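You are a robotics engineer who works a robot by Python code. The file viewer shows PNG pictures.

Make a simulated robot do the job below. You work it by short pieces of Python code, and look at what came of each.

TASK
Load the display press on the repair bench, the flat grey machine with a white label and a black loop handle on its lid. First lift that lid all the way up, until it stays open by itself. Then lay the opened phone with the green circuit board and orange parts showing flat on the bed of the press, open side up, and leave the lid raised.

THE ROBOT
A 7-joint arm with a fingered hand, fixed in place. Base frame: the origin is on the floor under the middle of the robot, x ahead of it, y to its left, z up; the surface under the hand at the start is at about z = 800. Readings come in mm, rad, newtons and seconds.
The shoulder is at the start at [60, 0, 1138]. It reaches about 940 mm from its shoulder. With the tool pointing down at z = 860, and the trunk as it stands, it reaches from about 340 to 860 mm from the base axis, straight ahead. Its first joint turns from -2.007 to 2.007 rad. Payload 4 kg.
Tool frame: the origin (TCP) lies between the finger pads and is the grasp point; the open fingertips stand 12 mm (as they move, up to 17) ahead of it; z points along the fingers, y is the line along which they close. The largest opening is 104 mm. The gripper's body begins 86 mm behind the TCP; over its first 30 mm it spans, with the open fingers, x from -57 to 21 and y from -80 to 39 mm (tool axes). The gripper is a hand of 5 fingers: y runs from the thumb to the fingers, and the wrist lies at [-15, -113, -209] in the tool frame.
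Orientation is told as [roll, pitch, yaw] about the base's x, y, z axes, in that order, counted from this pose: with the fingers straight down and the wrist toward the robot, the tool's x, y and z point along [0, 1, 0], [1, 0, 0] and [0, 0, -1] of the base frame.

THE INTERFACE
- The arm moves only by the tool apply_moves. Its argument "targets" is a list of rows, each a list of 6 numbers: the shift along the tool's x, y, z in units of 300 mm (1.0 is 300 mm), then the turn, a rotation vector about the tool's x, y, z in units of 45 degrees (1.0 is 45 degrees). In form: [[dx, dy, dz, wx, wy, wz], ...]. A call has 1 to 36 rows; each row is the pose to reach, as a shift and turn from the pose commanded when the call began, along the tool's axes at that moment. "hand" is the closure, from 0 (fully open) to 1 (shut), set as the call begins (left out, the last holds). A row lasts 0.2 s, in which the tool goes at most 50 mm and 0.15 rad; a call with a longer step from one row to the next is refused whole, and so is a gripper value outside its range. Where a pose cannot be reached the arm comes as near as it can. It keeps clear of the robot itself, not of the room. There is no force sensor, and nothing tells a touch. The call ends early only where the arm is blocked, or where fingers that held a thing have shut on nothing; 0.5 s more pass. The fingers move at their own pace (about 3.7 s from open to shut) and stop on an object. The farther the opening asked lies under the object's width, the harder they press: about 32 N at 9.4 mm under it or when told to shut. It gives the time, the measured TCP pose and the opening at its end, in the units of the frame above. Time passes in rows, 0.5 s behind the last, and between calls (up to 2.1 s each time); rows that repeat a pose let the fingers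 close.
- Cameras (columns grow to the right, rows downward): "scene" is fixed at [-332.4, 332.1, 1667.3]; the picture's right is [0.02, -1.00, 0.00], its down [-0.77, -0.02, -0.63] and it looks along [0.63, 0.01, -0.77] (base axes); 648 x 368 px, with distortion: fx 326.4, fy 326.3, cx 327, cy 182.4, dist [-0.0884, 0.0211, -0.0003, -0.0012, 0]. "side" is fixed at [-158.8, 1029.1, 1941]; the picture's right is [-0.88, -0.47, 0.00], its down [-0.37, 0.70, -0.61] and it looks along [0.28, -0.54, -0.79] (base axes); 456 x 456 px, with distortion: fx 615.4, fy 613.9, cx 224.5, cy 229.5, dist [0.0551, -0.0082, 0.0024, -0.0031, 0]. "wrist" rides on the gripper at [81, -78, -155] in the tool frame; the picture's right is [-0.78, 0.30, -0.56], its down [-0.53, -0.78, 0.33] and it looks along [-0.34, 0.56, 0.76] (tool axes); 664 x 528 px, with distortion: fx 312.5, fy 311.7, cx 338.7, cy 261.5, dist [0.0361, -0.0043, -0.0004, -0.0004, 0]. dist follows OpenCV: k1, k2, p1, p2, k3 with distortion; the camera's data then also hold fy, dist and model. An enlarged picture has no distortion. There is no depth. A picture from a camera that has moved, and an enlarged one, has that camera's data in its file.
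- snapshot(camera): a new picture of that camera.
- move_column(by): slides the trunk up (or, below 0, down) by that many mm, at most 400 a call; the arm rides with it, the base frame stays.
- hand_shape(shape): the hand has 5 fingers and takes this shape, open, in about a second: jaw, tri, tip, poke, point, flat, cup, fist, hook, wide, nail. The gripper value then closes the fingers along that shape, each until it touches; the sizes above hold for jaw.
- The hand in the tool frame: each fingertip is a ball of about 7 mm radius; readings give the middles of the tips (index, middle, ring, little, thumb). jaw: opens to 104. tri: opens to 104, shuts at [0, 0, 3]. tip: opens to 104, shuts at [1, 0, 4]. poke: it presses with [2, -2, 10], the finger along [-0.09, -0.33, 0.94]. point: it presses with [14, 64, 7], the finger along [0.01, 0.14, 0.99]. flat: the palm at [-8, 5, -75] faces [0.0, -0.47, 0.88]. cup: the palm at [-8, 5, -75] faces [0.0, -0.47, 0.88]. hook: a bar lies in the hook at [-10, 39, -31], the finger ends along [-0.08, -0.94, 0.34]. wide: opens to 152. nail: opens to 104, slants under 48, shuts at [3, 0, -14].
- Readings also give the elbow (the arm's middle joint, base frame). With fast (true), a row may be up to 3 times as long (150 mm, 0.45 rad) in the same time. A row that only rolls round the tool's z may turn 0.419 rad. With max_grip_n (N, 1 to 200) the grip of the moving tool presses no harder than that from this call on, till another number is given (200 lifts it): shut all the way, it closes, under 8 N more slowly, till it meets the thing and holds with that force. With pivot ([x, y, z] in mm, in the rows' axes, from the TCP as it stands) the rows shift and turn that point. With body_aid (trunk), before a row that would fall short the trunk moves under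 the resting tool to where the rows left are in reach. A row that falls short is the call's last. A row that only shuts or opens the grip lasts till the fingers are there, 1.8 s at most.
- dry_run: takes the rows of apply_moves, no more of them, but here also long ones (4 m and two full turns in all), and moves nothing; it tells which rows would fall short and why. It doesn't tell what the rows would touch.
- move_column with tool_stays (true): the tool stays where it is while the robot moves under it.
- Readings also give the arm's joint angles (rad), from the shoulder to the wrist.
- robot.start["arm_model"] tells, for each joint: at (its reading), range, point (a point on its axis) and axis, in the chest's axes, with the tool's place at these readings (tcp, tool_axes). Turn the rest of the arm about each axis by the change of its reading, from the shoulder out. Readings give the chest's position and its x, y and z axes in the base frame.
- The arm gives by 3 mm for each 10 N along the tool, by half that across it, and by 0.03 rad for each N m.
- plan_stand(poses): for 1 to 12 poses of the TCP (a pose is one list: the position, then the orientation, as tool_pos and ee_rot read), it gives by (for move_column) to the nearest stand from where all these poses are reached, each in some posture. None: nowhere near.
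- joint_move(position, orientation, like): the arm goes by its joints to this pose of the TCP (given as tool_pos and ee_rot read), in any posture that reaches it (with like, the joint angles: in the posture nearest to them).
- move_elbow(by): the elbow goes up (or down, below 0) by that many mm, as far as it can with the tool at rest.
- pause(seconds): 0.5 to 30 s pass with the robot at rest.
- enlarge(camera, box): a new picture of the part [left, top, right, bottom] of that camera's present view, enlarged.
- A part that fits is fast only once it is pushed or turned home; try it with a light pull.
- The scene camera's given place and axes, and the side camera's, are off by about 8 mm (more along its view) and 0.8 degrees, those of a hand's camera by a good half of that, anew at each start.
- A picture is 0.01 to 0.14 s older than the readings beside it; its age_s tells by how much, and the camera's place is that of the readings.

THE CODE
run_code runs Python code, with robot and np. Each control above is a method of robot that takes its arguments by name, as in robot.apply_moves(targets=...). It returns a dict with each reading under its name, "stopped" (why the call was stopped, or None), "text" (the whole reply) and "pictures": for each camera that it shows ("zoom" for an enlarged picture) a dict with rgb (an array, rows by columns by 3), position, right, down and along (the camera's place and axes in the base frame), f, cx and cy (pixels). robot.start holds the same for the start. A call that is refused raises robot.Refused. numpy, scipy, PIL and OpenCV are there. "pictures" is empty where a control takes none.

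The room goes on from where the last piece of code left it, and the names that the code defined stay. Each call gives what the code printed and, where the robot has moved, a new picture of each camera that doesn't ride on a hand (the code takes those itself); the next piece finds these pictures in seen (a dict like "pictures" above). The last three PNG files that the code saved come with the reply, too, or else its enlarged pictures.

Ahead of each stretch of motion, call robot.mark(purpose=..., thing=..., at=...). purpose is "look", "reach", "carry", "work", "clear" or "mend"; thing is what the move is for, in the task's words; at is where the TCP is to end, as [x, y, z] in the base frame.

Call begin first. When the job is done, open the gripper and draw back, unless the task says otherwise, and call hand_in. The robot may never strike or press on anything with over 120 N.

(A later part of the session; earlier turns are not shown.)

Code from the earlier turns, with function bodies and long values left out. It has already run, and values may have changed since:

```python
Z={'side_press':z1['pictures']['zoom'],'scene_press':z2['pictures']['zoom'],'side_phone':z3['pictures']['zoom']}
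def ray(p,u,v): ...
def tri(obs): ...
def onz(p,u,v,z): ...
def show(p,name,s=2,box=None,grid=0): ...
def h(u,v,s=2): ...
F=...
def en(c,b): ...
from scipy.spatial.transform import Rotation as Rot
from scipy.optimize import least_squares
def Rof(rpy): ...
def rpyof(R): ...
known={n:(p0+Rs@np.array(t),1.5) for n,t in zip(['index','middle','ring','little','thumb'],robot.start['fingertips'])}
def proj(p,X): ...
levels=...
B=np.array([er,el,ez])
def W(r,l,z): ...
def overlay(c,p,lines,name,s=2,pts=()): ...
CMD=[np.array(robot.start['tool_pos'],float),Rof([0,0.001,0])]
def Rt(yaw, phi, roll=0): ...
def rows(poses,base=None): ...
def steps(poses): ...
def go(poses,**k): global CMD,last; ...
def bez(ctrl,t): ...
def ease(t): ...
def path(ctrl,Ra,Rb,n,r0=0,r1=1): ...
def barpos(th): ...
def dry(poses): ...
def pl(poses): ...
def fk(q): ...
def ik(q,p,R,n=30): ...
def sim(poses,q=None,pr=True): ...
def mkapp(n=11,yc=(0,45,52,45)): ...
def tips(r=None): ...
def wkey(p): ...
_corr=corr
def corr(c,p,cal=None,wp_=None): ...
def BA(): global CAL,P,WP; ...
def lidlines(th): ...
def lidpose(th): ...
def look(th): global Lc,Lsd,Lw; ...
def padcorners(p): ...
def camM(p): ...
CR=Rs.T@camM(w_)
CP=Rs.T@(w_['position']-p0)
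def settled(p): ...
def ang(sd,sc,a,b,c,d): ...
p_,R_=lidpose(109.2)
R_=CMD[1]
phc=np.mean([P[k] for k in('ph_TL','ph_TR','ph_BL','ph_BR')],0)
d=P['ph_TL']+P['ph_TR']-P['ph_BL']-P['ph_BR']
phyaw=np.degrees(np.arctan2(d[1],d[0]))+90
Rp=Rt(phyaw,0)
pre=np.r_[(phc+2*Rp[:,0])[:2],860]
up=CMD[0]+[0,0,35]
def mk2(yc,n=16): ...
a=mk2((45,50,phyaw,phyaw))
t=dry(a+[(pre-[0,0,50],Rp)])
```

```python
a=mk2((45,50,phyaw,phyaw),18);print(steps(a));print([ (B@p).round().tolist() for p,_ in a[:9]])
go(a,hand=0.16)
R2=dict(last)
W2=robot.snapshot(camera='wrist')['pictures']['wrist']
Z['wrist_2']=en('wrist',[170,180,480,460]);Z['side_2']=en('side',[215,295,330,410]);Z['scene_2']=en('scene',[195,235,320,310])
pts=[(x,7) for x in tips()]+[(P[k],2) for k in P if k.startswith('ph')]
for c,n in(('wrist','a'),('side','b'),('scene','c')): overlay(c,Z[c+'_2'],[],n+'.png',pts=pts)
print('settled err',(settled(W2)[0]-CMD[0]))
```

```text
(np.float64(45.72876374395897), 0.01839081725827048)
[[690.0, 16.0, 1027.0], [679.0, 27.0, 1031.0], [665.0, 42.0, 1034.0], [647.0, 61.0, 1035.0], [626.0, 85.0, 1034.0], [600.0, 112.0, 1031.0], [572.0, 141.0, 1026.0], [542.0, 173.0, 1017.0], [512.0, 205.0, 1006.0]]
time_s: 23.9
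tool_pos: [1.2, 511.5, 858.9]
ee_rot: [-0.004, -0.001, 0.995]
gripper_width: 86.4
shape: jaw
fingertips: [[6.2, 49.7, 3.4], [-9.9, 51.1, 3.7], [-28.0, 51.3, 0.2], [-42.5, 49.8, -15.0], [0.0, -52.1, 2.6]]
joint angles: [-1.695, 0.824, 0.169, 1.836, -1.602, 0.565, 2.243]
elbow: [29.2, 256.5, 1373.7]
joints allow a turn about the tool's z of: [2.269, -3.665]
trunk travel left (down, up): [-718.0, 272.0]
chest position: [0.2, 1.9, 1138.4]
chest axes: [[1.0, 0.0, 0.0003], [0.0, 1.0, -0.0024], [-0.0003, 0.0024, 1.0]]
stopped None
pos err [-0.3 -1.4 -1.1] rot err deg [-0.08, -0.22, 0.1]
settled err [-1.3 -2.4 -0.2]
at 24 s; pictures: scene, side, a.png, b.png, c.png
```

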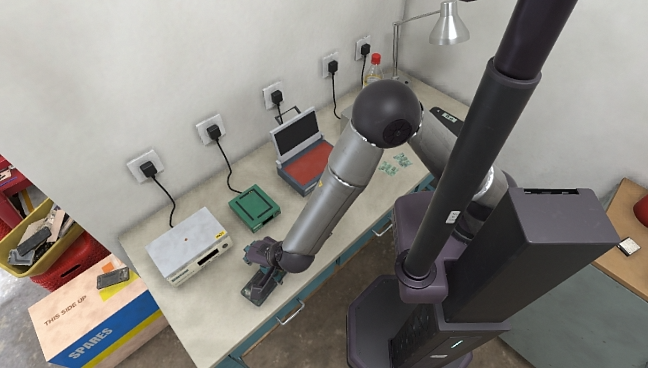

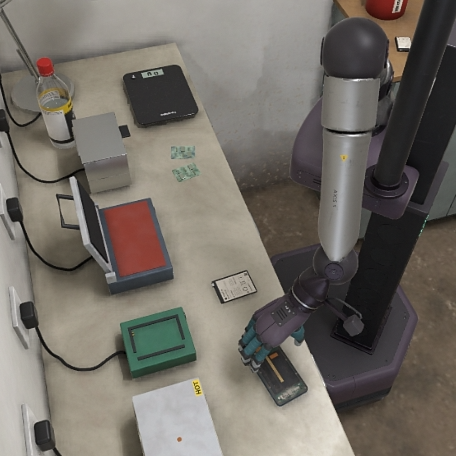

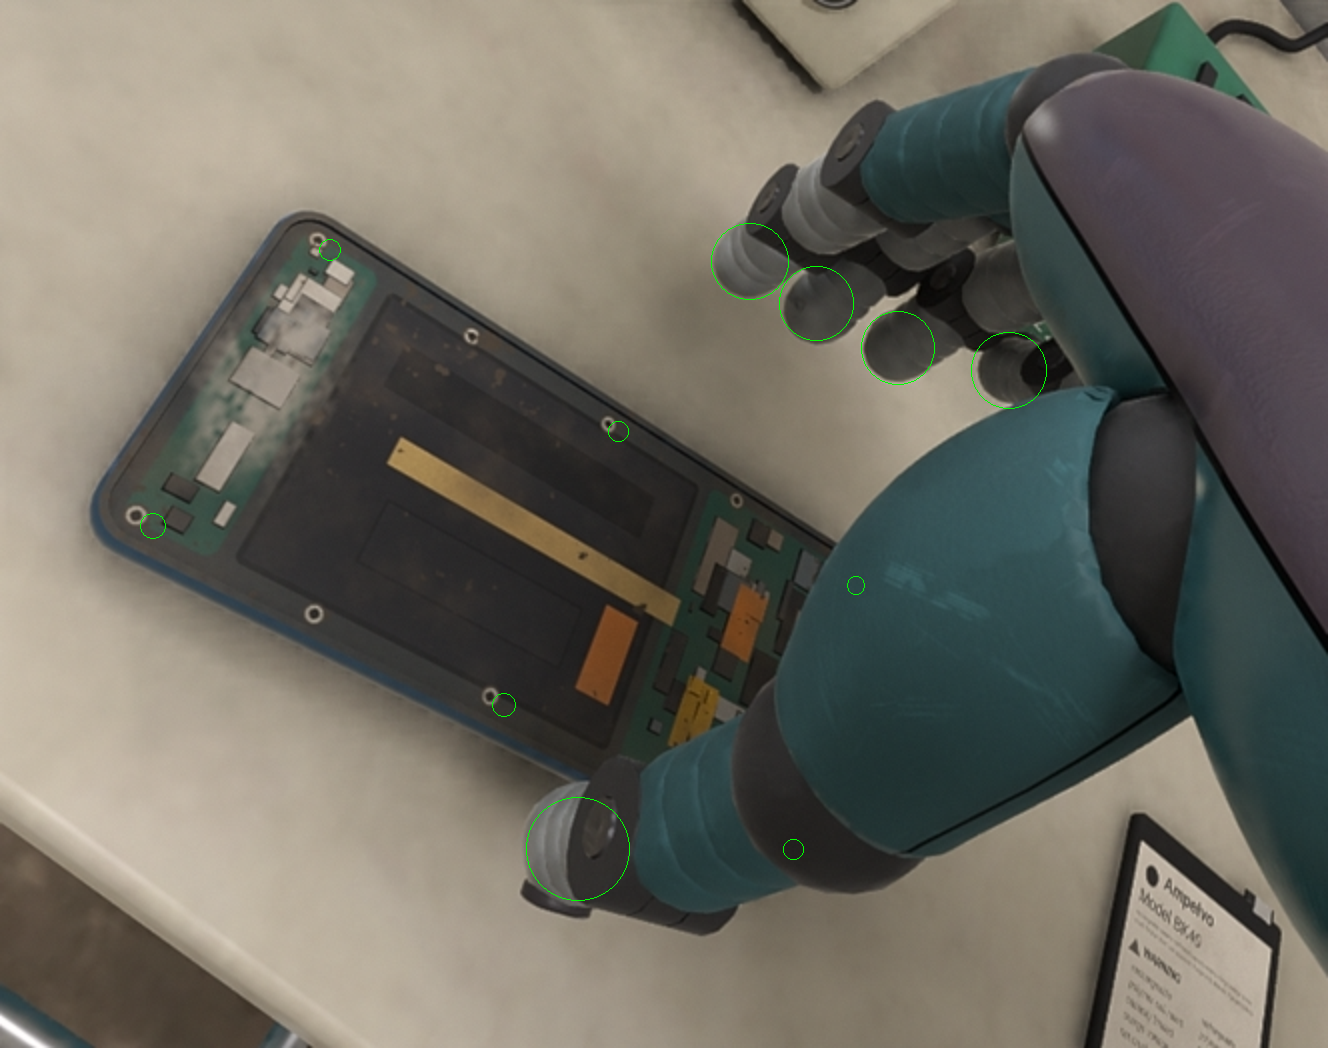

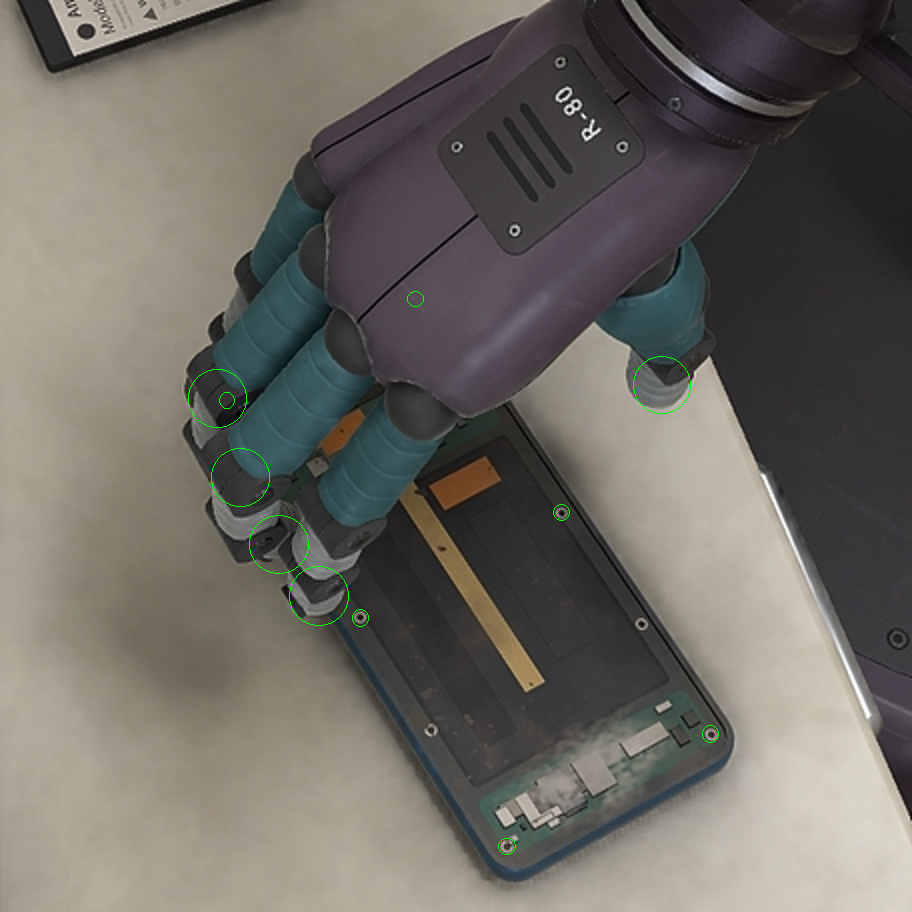

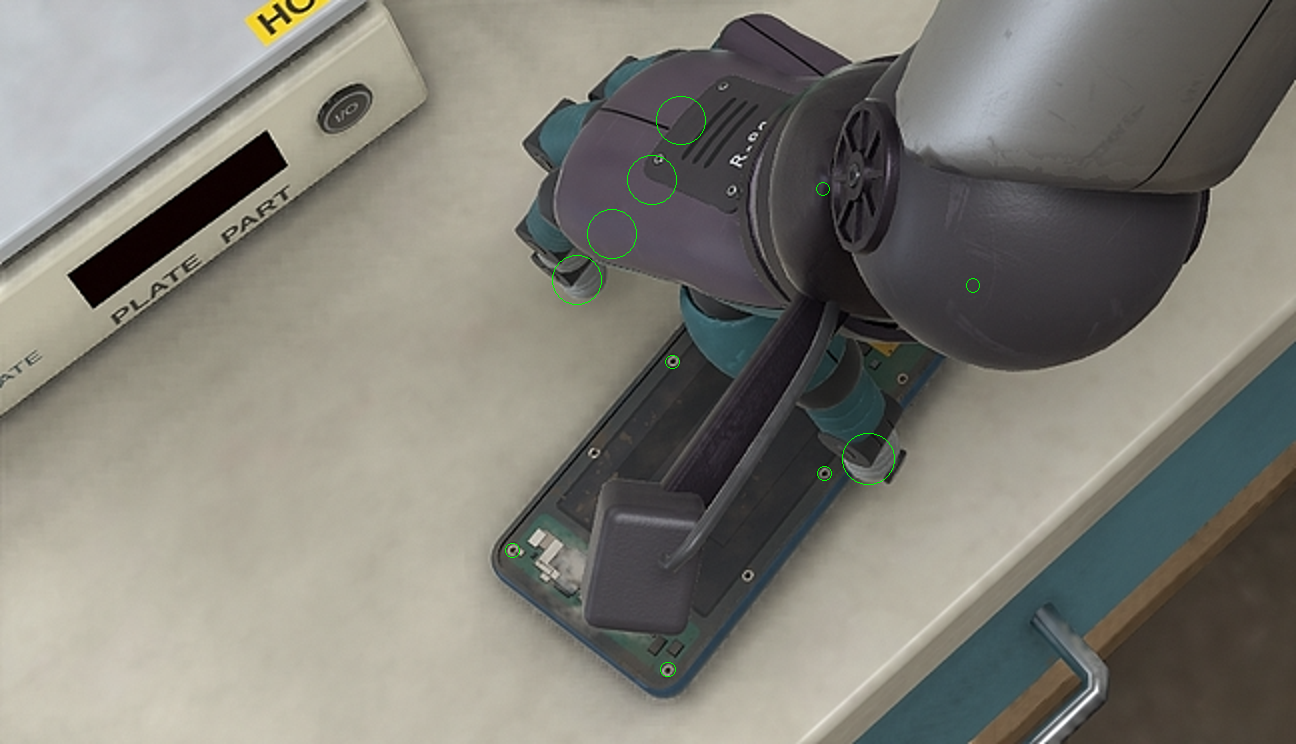

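```python
w2,s2,c2=Z['wrist_2'],Z['side_2'],Z['scene_2']
for n,uv in {'ph_BL':(317.5,240),'ph_BR':(135.5,515),'ph_m1':(608,424),'ph_m2':(490.5,696)}.items(): F[n].append(('wrist',w2,*h(*uv)))
F['ph_m3']=[('wrist',w2,*h(471.5,336.5)),('side',s2,*h(431,730.5)),('scene',c2,*h(594,453))]
F['ph_m4']=[('wrist',w2,*h(314,613.5)),('side',s2,*h(642,624)),('scene',c2,*h(748,575.5))]
levels[3]+=['ph_m3','ph_m4']
T2=tips(R2)
F['index2']=[('wrist',w2,*h(749,262)),('side',s2,*h(321,592)),('scene',c2,*h(579,278))]
F['middle2']=[('wrist',w2,*h(818,307))];F['ring2']=[('wrist',w2,*h(899,346))]
for n,t in zip(('index2','middle2','ring2'),T2): known[n]=(t,1.2)
BA()
for n in P:
    if n.startswith(('ph','b1','bed','index','lab','pin')): print(n,P[n],B@P[n], (P[n]-known[n][0]) if n in known else '')
Z['wrist_2c']=en('wrist',[150,275,260,365]);Z['side_2c']=en('side',[250,345,326,421]);Z['scene_2c']=en('scene',[205,262,313,323])
for c,n in(('wrist','a'),('side','b'),('scene','c')): show(Z[c+'_2c'],n+'.png')
```

```text
rms 0.47300397585780907 max 2.7477431412317253
side [-1.  -3.4 -1. ] [0.02, 0.13, 0.04]
scene [  0.2   0.7 -20.2] [-1.03, -0.4, 0.09]
wrist [1.5 1.4 1.6] [-0.09, 0.18, -0.22]
(np.float64(-111.0), np.float64(490.0), np.float64(1014.0)) [ 0.4 -0.1 -0.1] [-0.04, -0.05, 0.02]
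(np.float64(177.0), np.float64(302.0), np.float64(1051.0)) [ 0.2  0.4 -0.3] [0.03, 0.08, 0.02]
(np.float64(386.0), np.float64(314.0), np.float64(1310.0)) [-0.4  0.1  0.6] [-0.09, -0.04, 0.01]
lab_BR [443.5 372.8 874.2] [577.2 -50.  874.2] 
lab_FR [433.6 363.3 874.1] [563.5 -49.7 874.1] 
lab_BL [372.5 443.8 874.4] [577.2  50.4 874.4] 
lab_FL [362.5 434.3 874.2] [563.4  50.7 874.2] 
pin_L [372.1 519.2 867.1] [630.3 104.  867.1] 
bed_FL [295.  430.  852.6] [512.6  95.4 852.6] 
bed_BL [365.3 500.2 852.8] [612.   95.4 852.8] 
ph_TL [ 73.8 500.5 808. ] [406.1 301.7 808. ] 
ph_TR [ 43.4 451.7 807.9] [350.1 288.7 807.9] 
ph_BL [-39.1 575.1 808.1] [379.  434.3 808.1] 
ph_BR [-71.4 525.9 808. ] [321.4 422.3 808. ] 
ph_m1 [ 17.7 538.2 807.9] [393.1 368.  807.9] 
ph_m2 [-14.8 489.1 808. ] [335.4 356.3 808. ] 
b1_a [453.4 147.7 802.1] [ 425.  -216.1  802.1] 
b1_b [416.5 173.4 801.7] [ 417.2 -171.9  801.7] 
b1_c [381.5 121.8 801.5] [ 355.9 -183.6  801.5] 
b1_d [418.4  96.6 801.8] [ 364.1 -227.6  801.8] 
index [ 522.   238.3 1152.6] [ 537.6 -200.6 1152.6] [ 0.5  0.  -0.3]
index1 [345.1 363.5 949.1] [501.   13.  949.1] [-0.2  0.6 -0. ]
ph_m3 [-10.3 556.8 808. ] [386.4 401.  808. ] 
ph_m4 [-44.8 507.2 808. ] [327.  390.3 808. ] 
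index2 [ 22.5 556.8 855.5] [409.6 377.8 855.5] [-0.6  0.3 -0. ]
at 24 s; pictures: a.png, b.png, c.png
```

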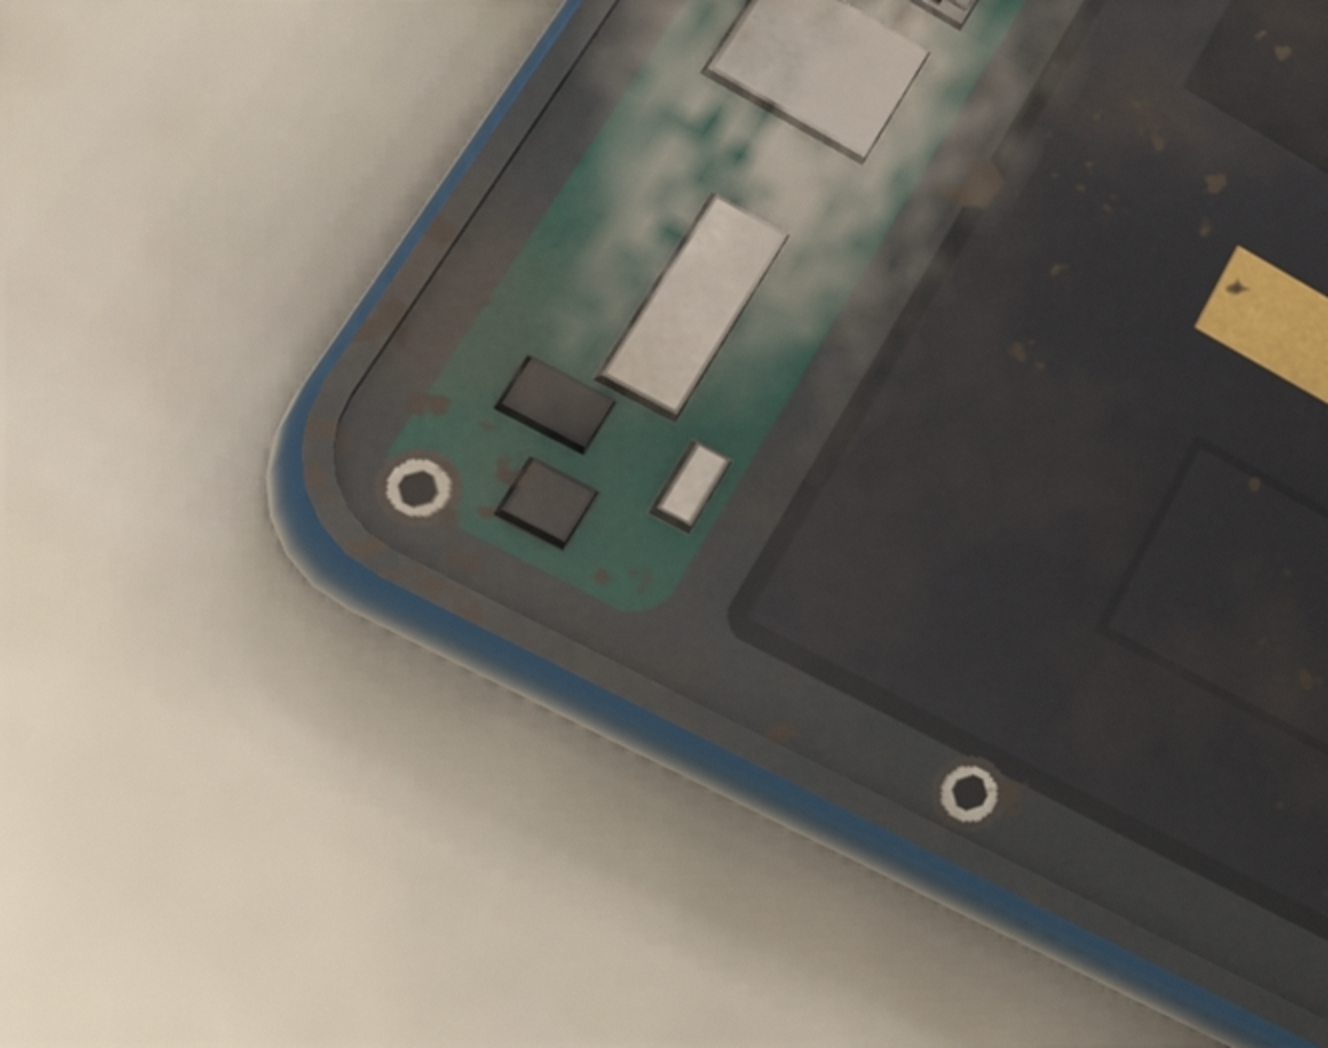

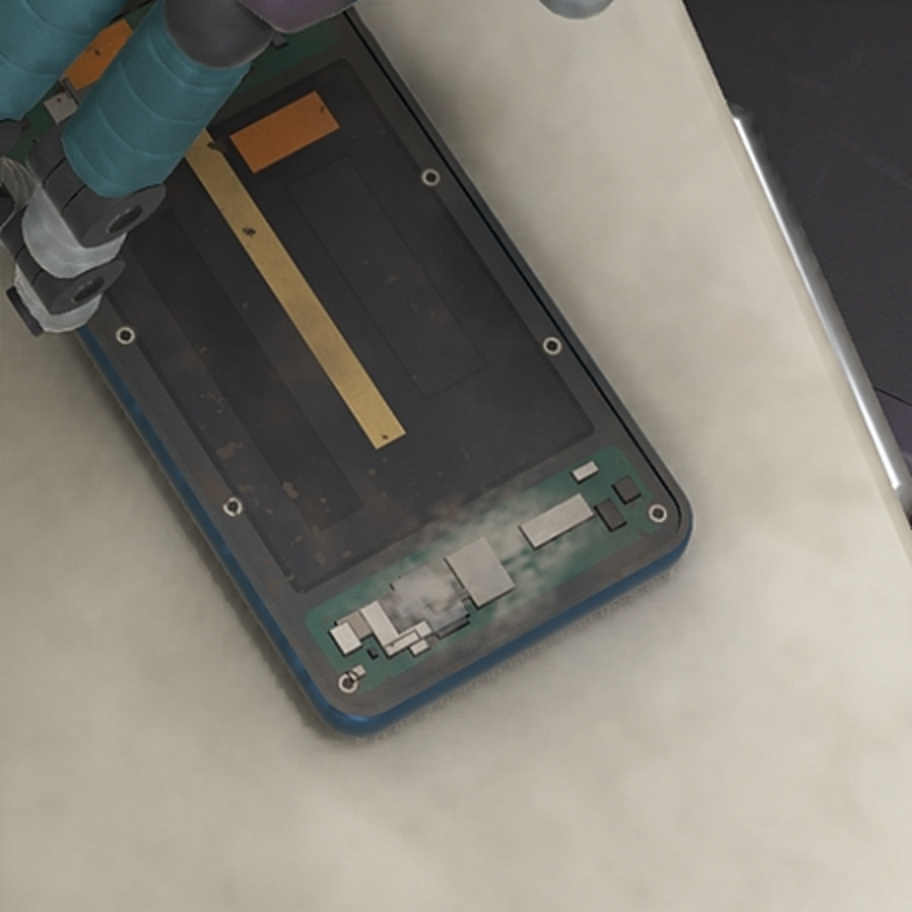

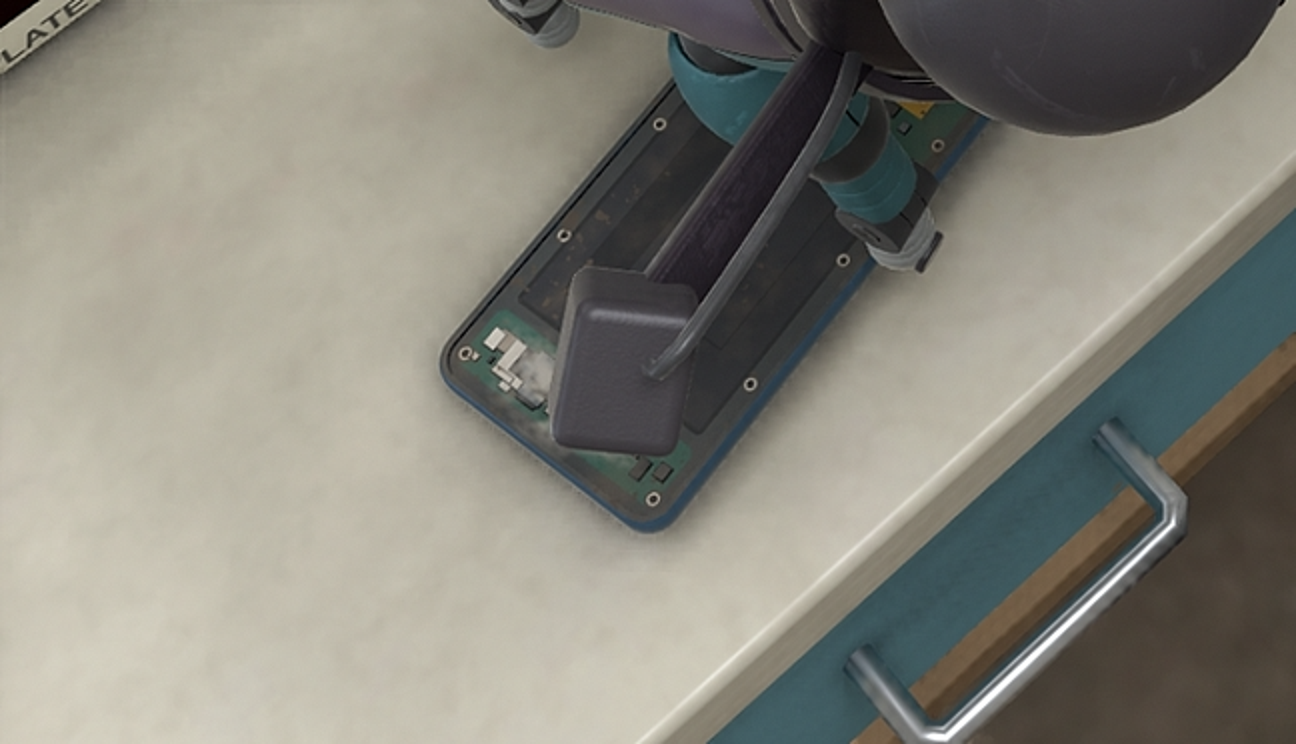

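```python
phc=np.mean([P[k] for k in('ph_TL','ph_TR','ph_BL','ph_BR','ph_m1','ph_m2')],0);d=P['ph_TL']+P['ph_TR']-P['ph_BL']-P['ph_BR']
phyaw=np.degrees(np.arctan2(d[1],d[0]))+90;Rp=Rt(phyaw,0);print(phc,phyaw)
q=corr('wrist',Z['wrist_2c'])
print('edge',Rp.T@(onz(q,*h(800,790),809)-phc),Rp.T@(onz(q,*h(800,838),802)-phc))
g=np.r_[(phc+1.5*Rp[:,0])[:2]+[.4,1.2],811.8]
go(path([CMD[0],np.r_[g[:2],835],g],CMD[1],Rp,5))
Lw=en('wrist',[170,180,480,460]);print('settled',settled(Lw)[0]);print([t.round(1).tolist() for t in tips()])
overlay('wrist',Lw,[],'a.png',pts=[(x,7) for x in tips()]+[(P[k],2) for k in P if k.startswith('ph')])
show(en('side',[225,315,320,410]),'b.png');show(en('scene',[205,250,313,311]),'c.png')
```

```text
[  1.6 513.4 808. ] 56.847690063297755
edge [ 43.6 -34.5  -1. ] [ 41.1 -35.1   6. ]
time_s: 25.4
tool_pos: [-0.0, 513.0, 812.4]
ee_rot: [-0.003, -0.003, 0.993]
gripper_width: 86.2
shape: jaw
fingertips: [[6.2, 49.7, 3.4], [-9.9, 51.1, 3.7], [-28.0, 51.3, 0.2], [-42.5, 49.8, -15.0], [0.0, -52.1, 2.6]]
joint angles: [-1.665, 0.956, 0.208, 1.791, -1.763, 0.607, 2.386]
elbow: [34.8, 282.5, 1337.9]
joints allow a turn about the tool's z of: [2.269, -3.665]
trunk travel left (down, up): [-718.0, 272.0]
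chest position: [0.2, 1.8, 1138.4]
chest axes: [[1.0, 0.0, 0.0003], [0.0, 1.0, -0.0023], [-0.0003, 0.0023, 1.0]]
stopped None
pos err [-0.8 -2.4  0.6] rot err deg [0.05, -0.24, 0.05]
settled [  1.8 513.2 814. ]
[[22.0, 558.0, 809.1], [36.2, 550.4, 808.9], [51.5, 540.7, 812.4], [62.7, 531.5, 827.7], [-28.4, 469.4, 809.6]]
at 25 s; pictures: scene, side, a.png, b.png, c.png
```

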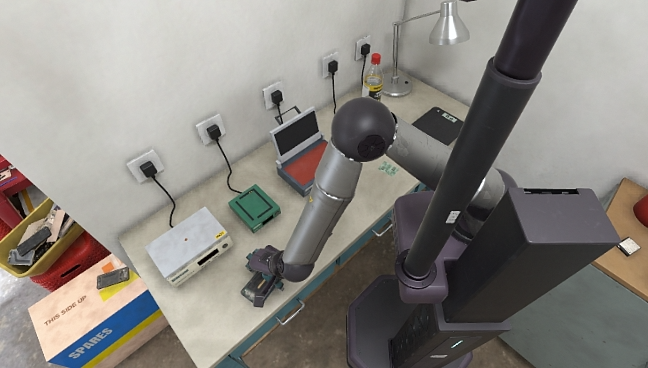

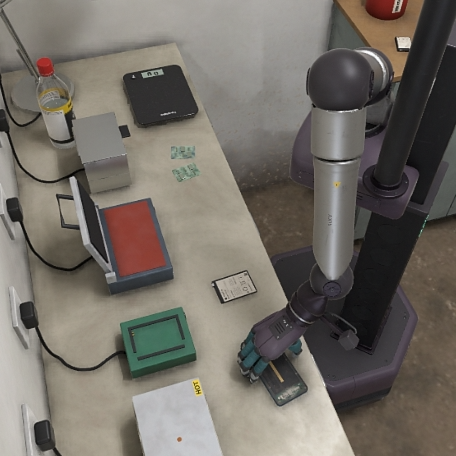

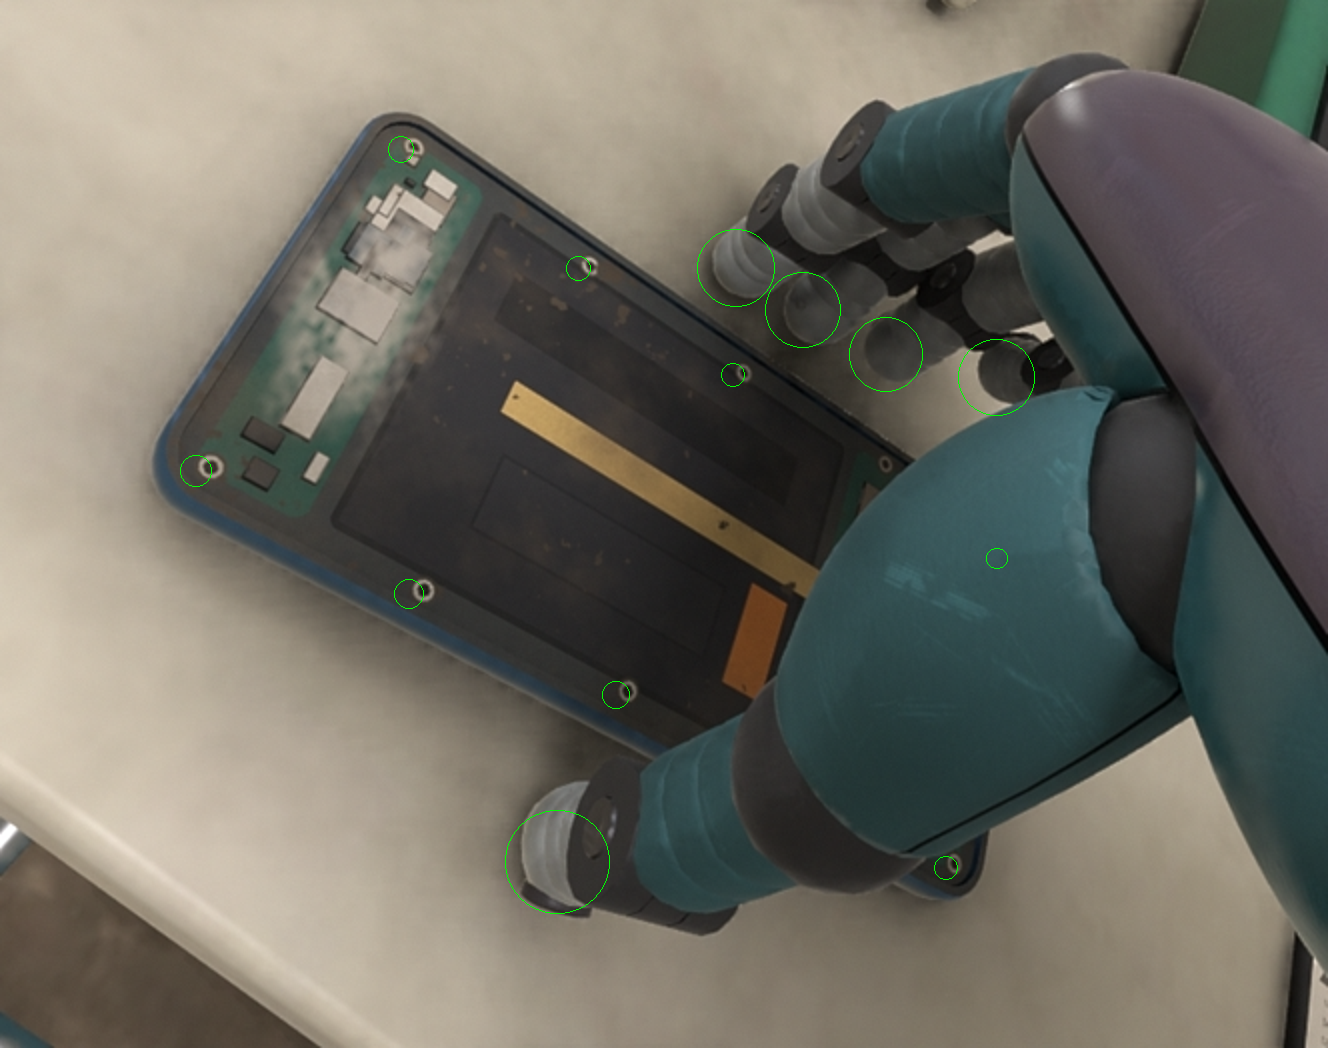

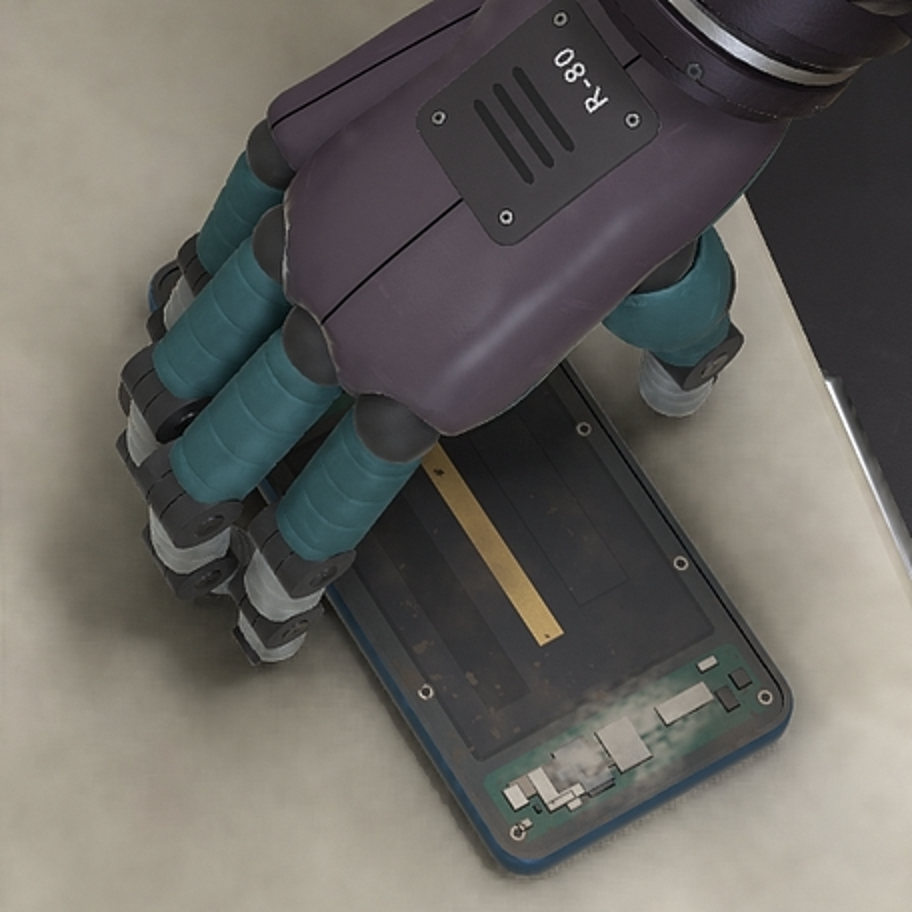

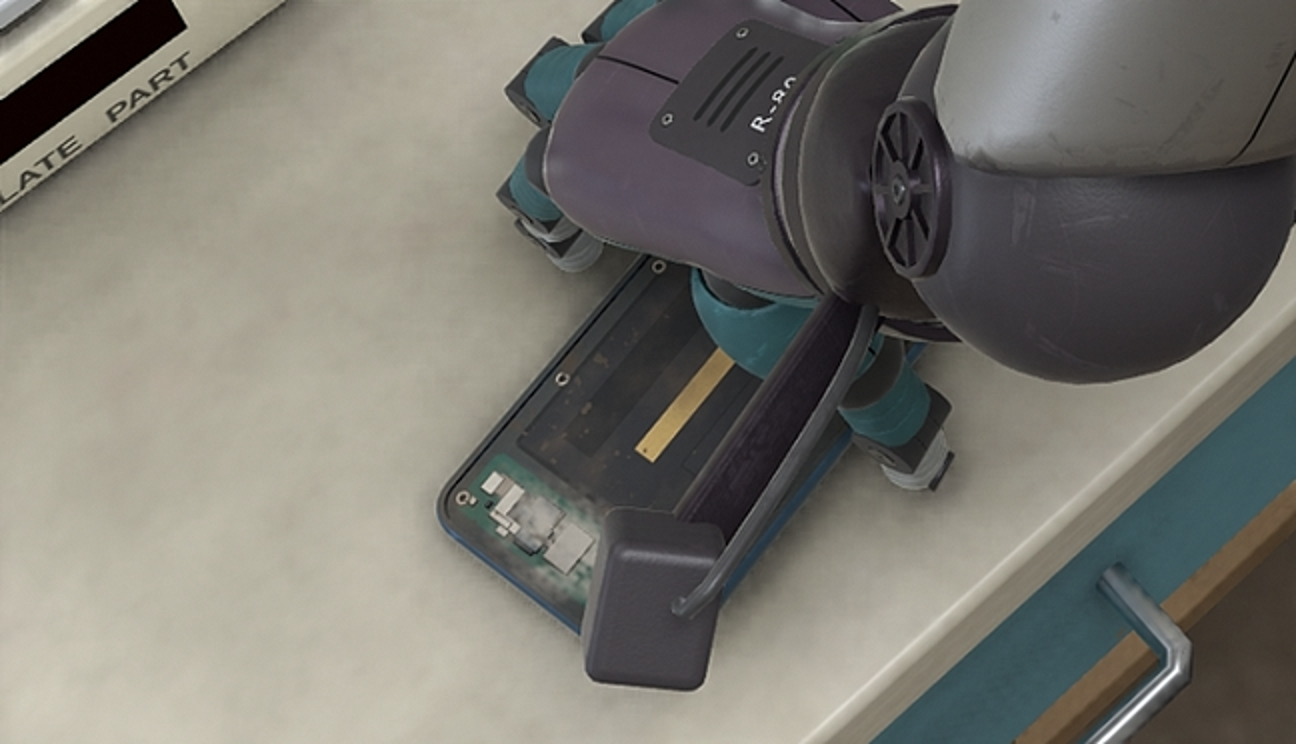

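```python
Mn=np.array([[-0.78,0.30,-0.56],[-0.53,-0.78,0.33],[-0.34,0.56,0.76]]).T
def toolcam(p):
    o=dict(p);o['position']=np.array([81,-78,-155.]);o['right'],o['down'],o['along']=CR.T
    return _corr('wrist',o)
print(CP,CR.round(3).tolist())
PHM={k:Rp.T@(P[k]-phc) for k in P if k.startswith('ph')}
def phone_in_tool(p,obs):
    q=toolcam(p);M=np.array([PHM['ph_'+k] for k in obs]);U=np.array([h(*v) for v in obs.values()])
    s=least_squares(lambda x:(proj(q,Rot.from_rotvec(x[3:]).apply(M)+x[:3])-U).ravel(),np.zeros(6))
    print('phone in tool',s.x[:3],np.degrees(s.x[3:]),'res',abs(s.fun).max().round(2));return s.x
x0=phone_in_tool(Lw,dict(BL=(413,147),BR=(210,467),m1=(743,373),m2=(627,691),m3=(589,266),m4=(423,590),TR=(953,863)))
g2=CMD[0]+[0,0,-1.8]+0.8*Rp[:,1]
go([(g2,Rp)]*5,hand=0.5,max_grip_n=14)
Lw=en('wrist',[170,180,480,460]);print([t.round(1).tolist() for t in tips()])
show(Lw,'a.png');show(en('side',[225,315,320,410]),'b.png');show(en('scene',[205,250,313,311]),'c.png')
```

```text
[  81.6  -77.6 -154. ] [[-0.776, -0.535, -0.335], [0.295, -0.776, 0.557], [-0.558, 0.333, 0.76]]
phone in tool [-1.6  0.8  4.5] [-0.1  0.4  0.1] res 0.43
time_s: 26.6
tool_pos: [0.6, 515.0, 810.9]
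ee_rot: [-0.003, 0.001, 0.994]
gripper_width: 64.3
shape: jaw
fingertips: [[5.7, 40.4, 3.2], [-11.3, 41.3, 4.1], [-27.9, 39.0, 0.9], [-43.2, 36.7, -12.2], [0.3, -39.6, 2.9]]
joint angles: [-1.665, 0.96, 0.208, 1.785, -1.759, 0.606, 2.379]
elbow: [33.1, 283.7, 1336.4]
joints allow a turn about the tool's z of: [2.269, -3.665]
trunk travel left (down, up): [-718.0, 272.0]
chest position: [0.1, 1.5, 1138.4]
chest axes: [[1.0, 0.0001, 0.0003], [-0.0001, 1.0, -0.002], [-0.0003, 0.002, 1.0]]
stopped None
pos err [-0.6 -1.1  0.9] rot err deg [-0.14, -0.11, 0.1]
[[17.9, 552.0, 807.6], [32.6, 543.4, 806.8], [45.3, 532.5, 810.0], [56.8, 522.2, 823.2], [-21.2, 482.0, 808.0]]
at 27 s; pictures: scene, side, a.png, b.png, c.png
```

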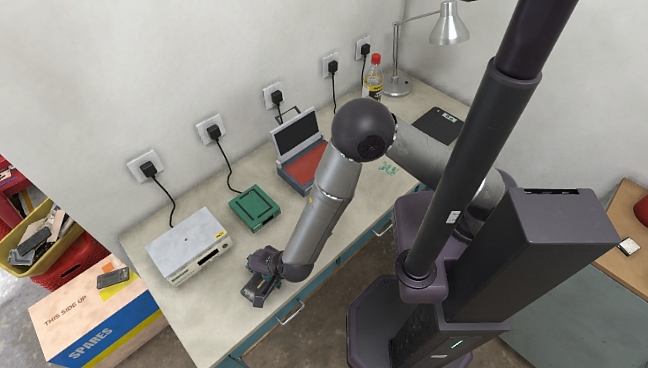

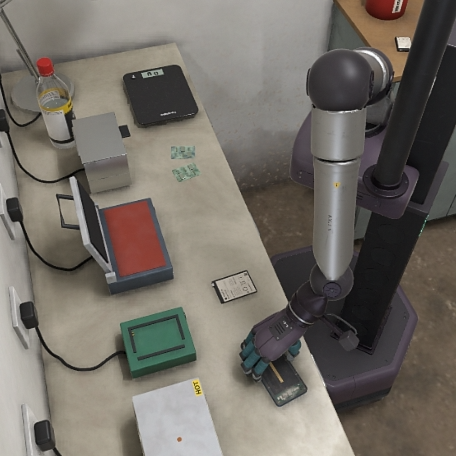

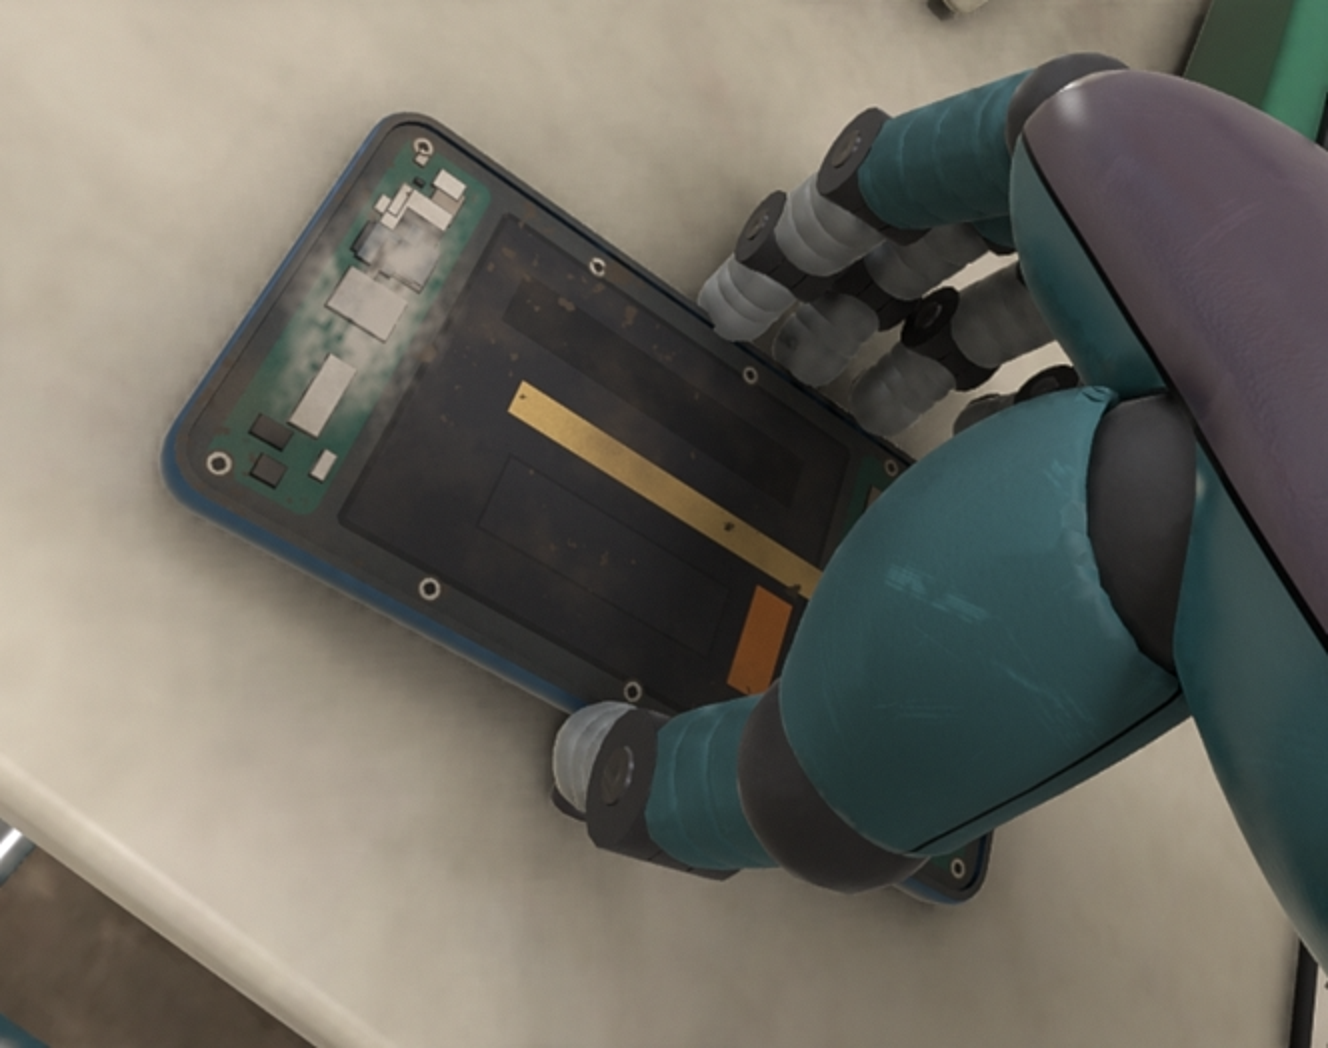

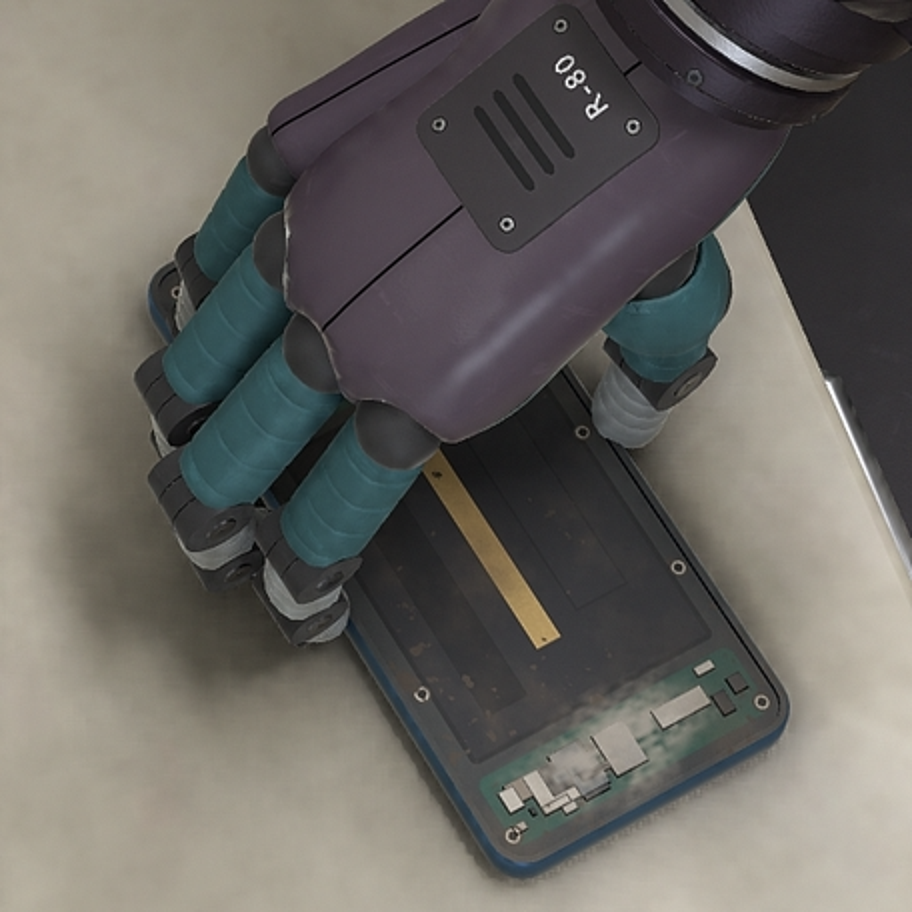

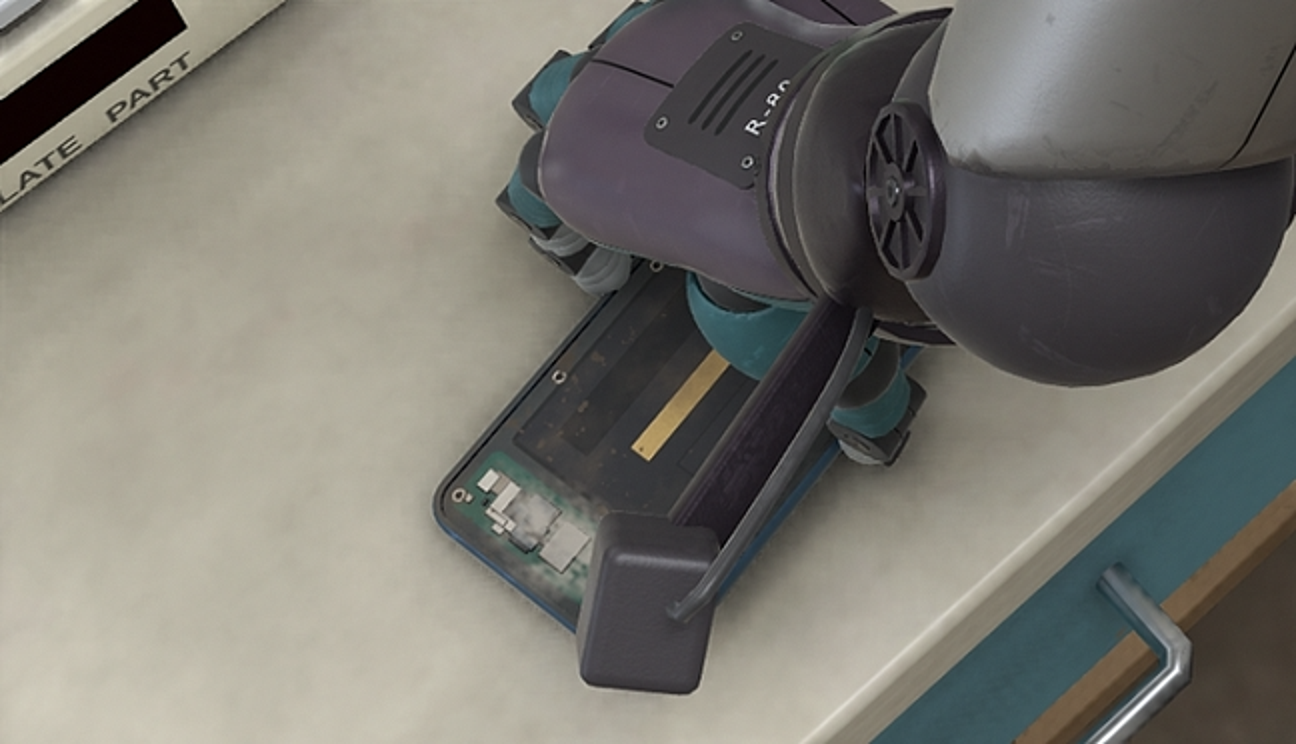

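```python
x1=phone_in_tool(Lw,dict(BL=(422.5,147),BR=(218.5,463),m1=(750,375),m2=(632.5,691),m3=(597.5,267),m4=(429.5,588.5),TR=(958,868)))
robot.mark(purpose='carry',thing='opened phone with the green circuit board',at=W(561,2,863).tolist())
go([(g2+[0,0,z],Rp) for z in (5,13,23)])
Lw=en('wrist',[170,180,480,460])
show(Lw,'a.png');show(en('side',[225,315,320,410]),'b.png');show(en('scene',[205,250,313,311]),'c.png')
```

```text
phone in tool [-2.5  0.9  4. ] [-0.1  0.2  0.6] res 0.44
time_s: 27.8
tool_pos: [0.9, 513.5, 833.2]
ee_rot: [-0.003, 0.003, 0.994]
gripper_width: 64.5
shape: jaw
fingertips: [[5.7, 40.4, 3.2], [-10.9, 41.7, 4.0], [-28.1, 36.8, -0.1], [-43.1, 36.2, -12.1], [0.1, -38.6, 3.7]]
joint angles: [-1.653, 0.901, 0.222, 1.81, -1.7, 0.604, 2.314]
elbow: [38.4, 273.1, 1354.4]
joints allow a turn about the tool's z of: [2.269, -3.665]
trunk travel left (down, up): [-718.0, 272.0]
chest position: [0.2, 2.1, 1138.3]
chest axes: [[1.0, 0.0, 0.0003], [0.0, 1.0, -0.0025], [-0.0003, 0.0025, 1.0]]
stopped None
pos err [-0.3 -2.6  0.2] rot err deg [-0.24, -0.05, 0.1]
at 28 s; pictures: scene, side, a.png, b.png, c.png
```

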